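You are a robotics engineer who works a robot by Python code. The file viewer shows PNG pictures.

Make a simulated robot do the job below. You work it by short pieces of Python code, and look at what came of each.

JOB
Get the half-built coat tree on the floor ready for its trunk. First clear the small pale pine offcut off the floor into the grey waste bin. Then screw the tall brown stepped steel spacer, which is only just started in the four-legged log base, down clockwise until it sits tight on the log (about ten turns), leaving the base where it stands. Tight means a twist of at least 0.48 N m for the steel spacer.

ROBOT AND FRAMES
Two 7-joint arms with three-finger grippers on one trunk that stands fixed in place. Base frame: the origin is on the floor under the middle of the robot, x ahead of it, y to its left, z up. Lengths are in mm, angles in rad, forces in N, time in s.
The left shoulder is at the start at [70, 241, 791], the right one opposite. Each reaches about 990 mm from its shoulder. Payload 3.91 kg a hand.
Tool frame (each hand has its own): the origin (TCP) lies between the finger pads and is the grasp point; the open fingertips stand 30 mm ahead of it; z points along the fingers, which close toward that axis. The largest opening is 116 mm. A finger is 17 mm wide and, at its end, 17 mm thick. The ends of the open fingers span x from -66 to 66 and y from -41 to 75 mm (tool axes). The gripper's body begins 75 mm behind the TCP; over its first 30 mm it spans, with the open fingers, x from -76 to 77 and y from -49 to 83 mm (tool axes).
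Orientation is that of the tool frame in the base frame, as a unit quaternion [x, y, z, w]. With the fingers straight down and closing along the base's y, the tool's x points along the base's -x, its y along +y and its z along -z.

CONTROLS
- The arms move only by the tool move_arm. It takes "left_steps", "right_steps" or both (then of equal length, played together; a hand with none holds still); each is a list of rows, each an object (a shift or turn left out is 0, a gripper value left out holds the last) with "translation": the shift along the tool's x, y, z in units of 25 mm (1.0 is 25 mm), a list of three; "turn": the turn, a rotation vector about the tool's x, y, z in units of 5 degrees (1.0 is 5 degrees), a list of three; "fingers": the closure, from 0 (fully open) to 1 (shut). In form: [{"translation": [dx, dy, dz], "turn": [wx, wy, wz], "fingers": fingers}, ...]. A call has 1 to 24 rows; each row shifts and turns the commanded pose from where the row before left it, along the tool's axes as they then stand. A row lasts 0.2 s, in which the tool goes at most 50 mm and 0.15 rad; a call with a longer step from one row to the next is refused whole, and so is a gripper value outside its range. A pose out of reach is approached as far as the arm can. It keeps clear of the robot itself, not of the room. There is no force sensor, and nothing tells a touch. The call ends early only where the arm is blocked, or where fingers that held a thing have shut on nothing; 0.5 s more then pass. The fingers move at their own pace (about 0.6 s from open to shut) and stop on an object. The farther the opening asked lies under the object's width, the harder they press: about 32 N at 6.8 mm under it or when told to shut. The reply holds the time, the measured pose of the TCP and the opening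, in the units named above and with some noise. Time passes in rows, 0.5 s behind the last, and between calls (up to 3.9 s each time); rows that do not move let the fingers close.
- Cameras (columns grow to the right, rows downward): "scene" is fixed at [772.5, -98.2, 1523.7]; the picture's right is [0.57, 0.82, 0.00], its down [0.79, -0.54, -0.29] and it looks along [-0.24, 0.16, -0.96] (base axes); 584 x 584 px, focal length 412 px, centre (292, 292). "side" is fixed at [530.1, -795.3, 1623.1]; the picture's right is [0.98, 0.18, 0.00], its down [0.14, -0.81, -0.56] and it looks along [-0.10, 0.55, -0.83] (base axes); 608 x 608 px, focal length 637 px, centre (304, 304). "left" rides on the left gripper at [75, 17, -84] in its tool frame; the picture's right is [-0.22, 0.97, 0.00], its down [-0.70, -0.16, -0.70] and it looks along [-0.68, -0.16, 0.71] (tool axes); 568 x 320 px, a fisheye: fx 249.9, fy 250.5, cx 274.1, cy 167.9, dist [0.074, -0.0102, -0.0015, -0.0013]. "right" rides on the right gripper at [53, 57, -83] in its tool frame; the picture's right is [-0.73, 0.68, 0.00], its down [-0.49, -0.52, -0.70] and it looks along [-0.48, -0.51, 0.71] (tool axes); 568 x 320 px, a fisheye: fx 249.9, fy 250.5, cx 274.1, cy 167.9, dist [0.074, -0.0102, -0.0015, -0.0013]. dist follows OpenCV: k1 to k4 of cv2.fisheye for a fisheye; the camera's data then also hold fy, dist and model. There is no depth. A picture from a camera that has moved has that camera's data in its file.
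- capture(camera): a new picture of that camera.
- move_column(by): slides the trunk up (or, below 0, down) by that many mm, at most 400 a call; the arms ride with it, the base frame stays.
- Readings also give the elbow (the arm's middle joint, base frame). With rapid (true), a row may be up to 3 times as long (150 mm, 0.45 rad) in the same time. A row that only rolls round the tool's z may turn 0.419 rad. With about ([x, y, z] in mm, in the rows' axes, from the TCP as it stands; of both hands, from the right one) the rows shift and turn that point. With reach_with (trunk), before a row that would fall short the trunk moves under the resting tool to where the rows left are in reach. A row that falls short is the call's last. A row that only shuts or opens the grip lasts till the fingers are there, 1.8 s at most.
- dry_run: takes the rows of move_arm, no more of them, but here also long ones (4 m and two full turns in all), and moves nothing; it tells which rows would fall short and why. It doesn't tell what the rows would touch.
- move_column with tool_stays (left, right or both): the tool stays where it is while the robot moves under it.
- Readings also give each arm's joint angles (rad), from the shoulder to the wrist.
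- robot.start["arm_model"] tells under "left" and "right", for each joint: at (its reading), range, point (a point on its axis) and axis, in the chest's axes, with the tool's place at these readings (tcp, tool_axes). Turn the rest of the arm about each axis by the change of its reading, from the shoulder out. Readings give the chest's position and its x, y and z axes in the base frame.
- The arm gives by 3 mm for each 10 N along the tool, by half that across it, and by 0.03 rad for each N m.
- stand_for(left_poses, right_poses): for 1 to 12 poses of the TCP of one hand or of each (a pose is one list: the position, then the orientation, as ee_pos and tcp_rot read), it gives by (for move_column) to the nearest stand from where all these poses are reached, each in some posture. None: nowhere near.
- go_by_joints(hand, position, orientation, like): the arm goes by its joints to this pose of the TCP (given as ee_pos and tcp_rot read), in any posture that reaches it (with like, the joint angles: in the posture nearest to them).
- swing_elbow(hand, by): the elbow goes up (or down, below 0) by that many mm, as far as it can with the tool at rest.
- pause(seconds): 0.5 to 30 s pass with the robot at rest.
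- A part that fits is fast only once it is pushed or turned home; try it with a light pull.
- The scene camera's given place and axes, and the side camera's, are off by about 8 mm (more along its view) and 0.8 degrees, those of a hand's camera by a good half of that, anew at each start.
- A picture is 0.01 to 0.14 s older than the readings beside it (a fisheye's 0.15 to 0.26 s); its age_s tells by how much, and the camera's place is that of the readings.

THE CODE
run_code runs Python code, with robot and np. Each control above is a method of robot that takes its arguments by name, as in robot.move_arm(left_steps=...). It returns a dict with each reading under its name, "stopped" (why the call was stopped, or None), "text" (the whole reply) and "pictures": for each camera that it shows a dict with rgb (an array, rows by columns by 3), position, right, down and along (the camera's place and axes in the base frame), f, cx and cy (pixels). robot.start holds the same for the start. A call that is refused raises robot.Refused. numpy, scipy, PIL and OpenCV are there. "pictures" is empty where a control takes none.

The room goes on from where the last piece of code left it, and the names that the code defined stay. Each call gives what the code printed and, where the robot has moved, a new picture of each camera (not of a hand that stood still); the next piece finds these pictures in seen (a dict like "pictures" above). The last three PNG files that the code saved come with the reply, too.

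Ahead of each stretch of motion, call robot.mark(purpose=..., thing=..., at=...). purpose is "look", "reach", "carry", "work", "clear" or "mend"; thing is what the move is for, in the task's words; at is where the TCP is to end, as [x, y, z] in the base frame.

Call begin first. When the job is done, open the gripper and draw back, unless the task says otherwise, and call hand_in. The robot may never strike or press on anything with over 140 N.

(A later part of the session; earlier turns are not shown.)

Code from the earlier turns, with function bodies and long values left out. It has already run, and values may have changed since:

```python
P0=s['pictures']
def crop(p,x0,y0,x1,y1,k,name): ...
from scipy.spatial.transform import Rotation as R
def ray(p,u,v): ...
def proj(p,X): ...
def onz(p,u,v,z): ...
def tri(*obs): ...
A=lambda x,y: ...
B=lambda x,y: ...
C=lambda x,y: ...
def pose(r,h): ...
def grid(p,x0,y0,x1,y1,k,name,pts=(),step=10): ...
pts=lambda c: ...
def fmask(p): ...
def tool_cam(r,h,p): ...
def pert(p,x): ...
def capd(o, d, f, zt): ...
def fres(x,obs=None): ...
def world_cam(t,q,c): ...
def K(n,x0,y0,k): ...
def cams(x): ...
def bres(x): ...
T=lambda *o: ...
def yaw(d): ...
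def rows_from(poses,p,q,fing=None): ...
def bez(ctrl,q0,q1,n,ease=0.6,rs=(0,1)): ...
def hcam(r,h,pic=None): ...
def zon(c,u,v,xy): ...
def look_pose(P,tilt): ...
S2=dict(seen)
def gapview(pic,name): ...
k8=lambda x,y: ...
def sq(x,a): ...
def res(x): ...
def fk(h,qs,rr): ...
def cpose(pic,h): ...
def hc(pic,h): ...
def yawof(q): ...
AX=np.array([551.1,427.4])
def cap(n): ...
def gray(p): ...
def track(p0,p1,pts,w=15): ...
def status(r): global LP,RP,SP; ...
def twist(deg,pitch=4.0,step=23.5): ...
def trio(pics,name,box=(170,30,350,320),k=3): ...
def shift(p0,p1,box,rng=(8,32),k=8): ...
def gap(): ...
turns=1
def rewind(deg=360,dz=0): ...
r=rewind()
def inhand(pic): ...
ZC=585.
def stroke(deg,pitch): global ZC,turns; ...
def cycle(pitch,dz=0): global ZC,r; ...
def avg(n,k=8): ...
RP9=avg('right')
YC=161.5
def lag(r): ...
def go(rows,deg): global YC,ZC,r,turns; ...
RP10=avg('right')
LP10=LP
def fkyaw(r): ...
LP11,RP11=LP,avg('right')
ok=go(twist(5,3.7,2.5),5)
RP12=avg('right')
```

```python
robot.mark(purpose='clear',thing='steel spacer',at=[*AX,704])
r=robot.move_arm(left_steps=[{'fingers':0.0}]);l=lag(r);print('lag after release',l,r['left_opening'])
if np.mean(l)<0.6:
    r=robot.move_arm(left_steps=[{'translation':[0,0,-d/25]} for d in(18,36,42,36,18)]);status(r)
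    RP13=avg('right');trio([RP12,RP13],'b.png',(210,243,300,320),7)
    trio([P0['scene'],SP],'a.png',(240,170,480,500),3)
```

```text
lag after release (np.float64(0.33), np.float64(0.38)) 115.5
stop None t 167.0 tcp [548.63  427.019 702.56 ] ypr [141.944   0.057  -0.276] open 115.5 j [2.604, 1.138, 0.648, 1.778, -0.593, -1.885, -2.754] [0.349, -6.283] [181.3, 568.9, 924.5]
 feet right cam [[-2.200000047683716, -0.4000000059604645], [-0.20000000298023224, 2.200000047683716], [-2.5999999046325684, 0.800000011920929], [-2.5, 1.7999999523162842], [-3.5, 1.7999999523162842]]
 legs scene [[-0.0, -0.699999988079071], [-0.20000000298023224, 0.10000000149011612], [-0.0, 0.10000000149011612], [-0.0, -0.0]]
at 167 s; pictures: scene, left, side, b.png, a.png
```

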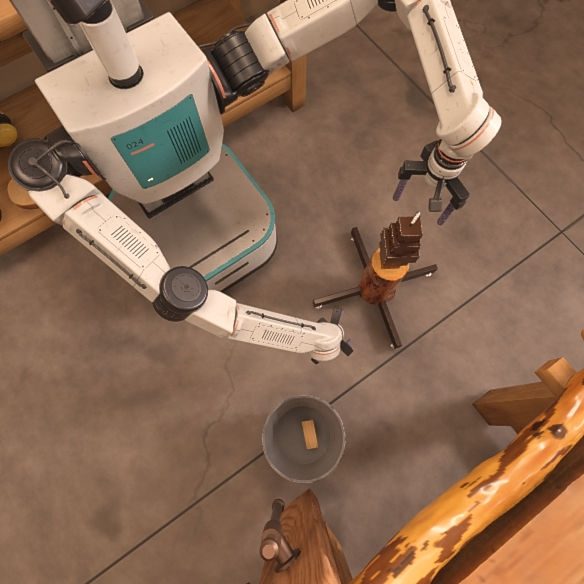

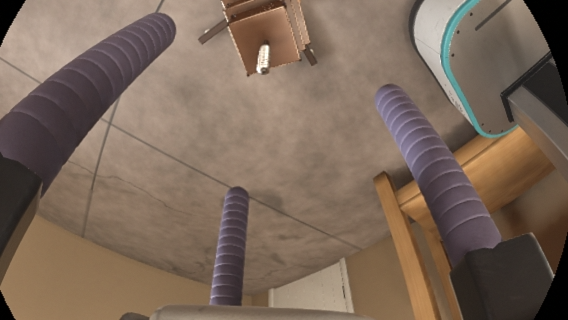

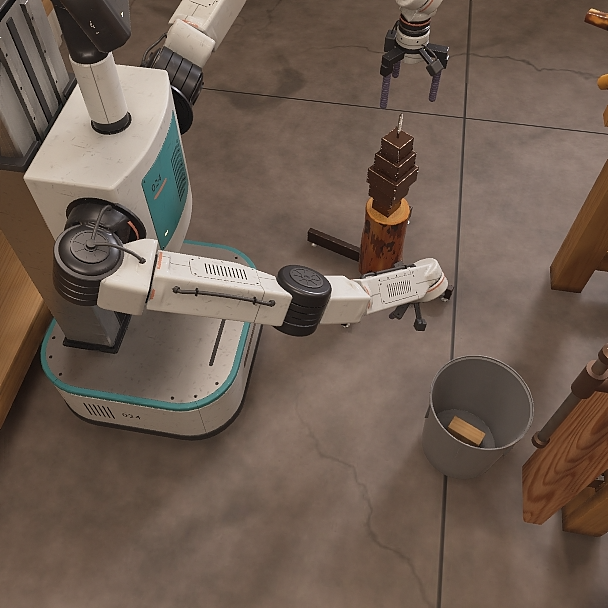

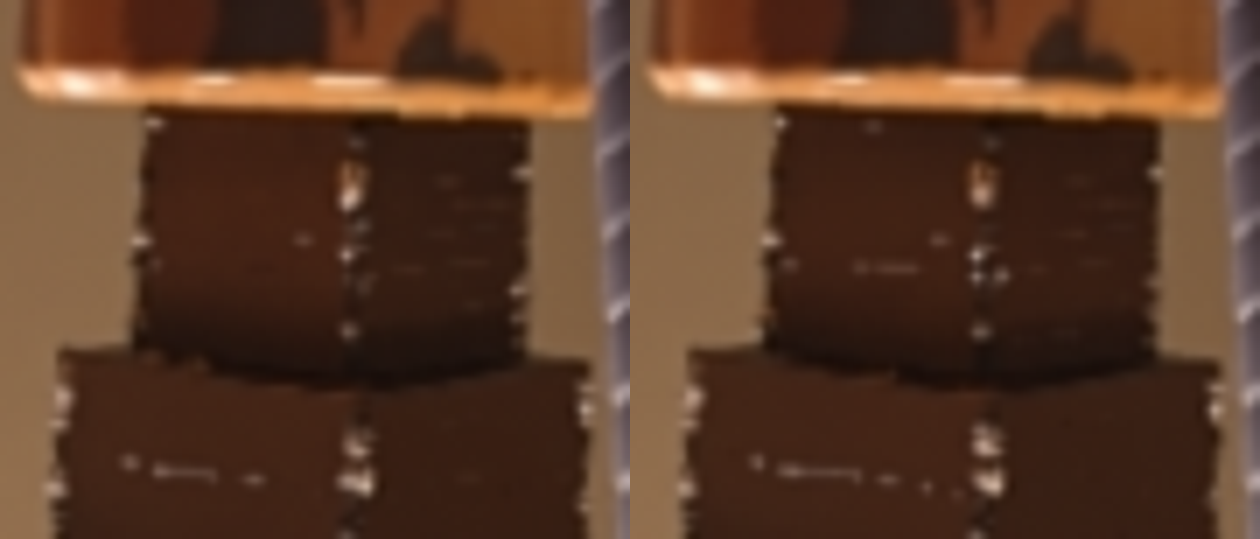

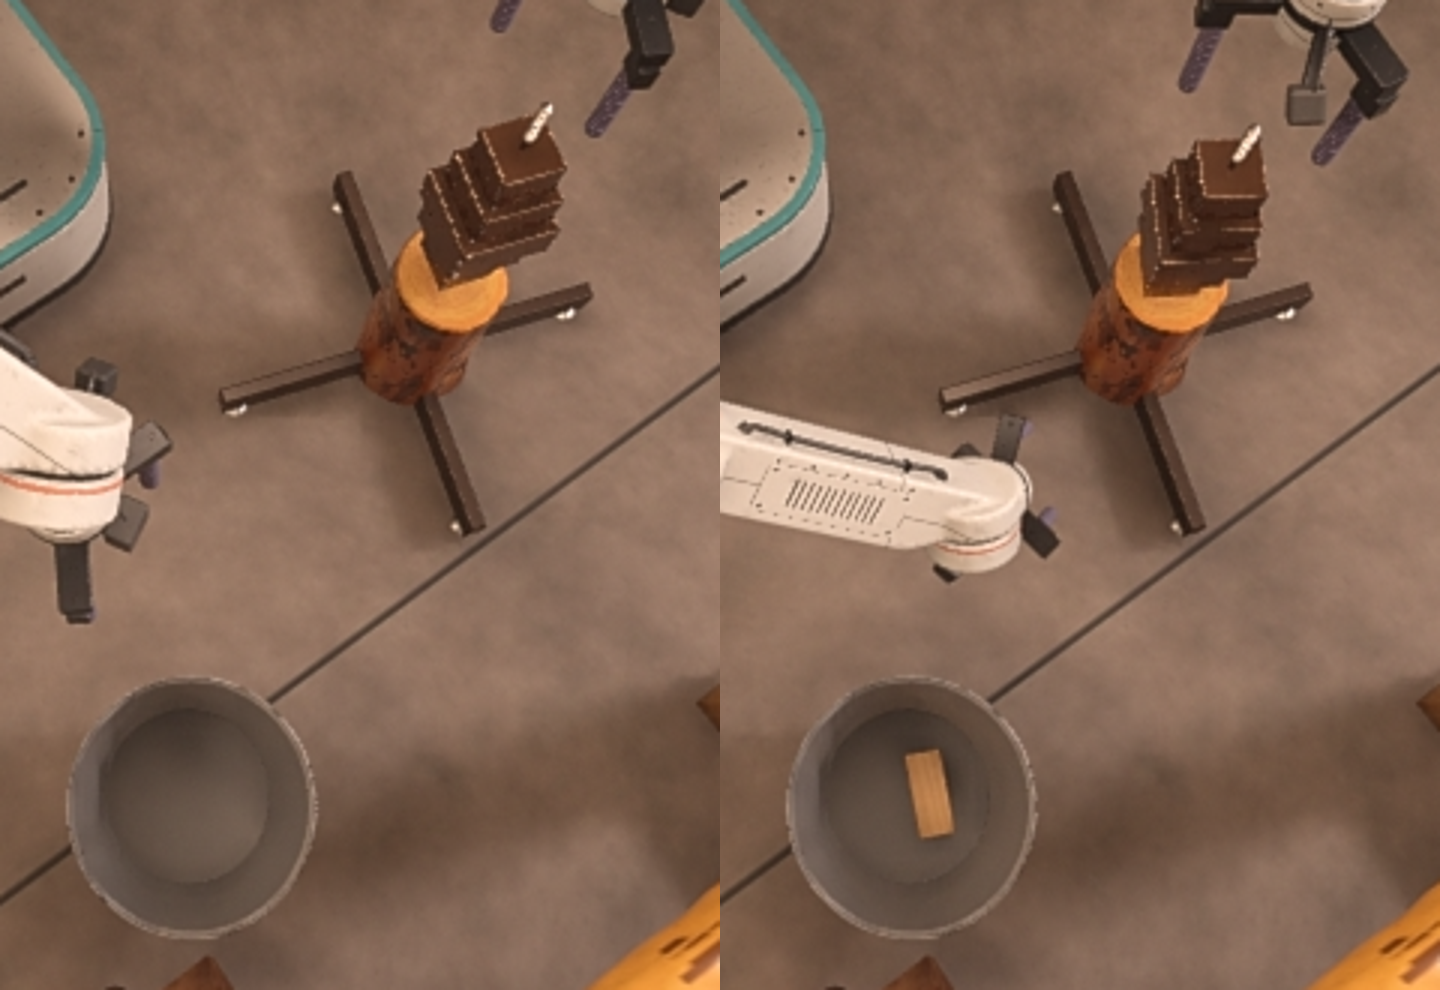

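Request:
hand_in()

```text
Handed in.
```

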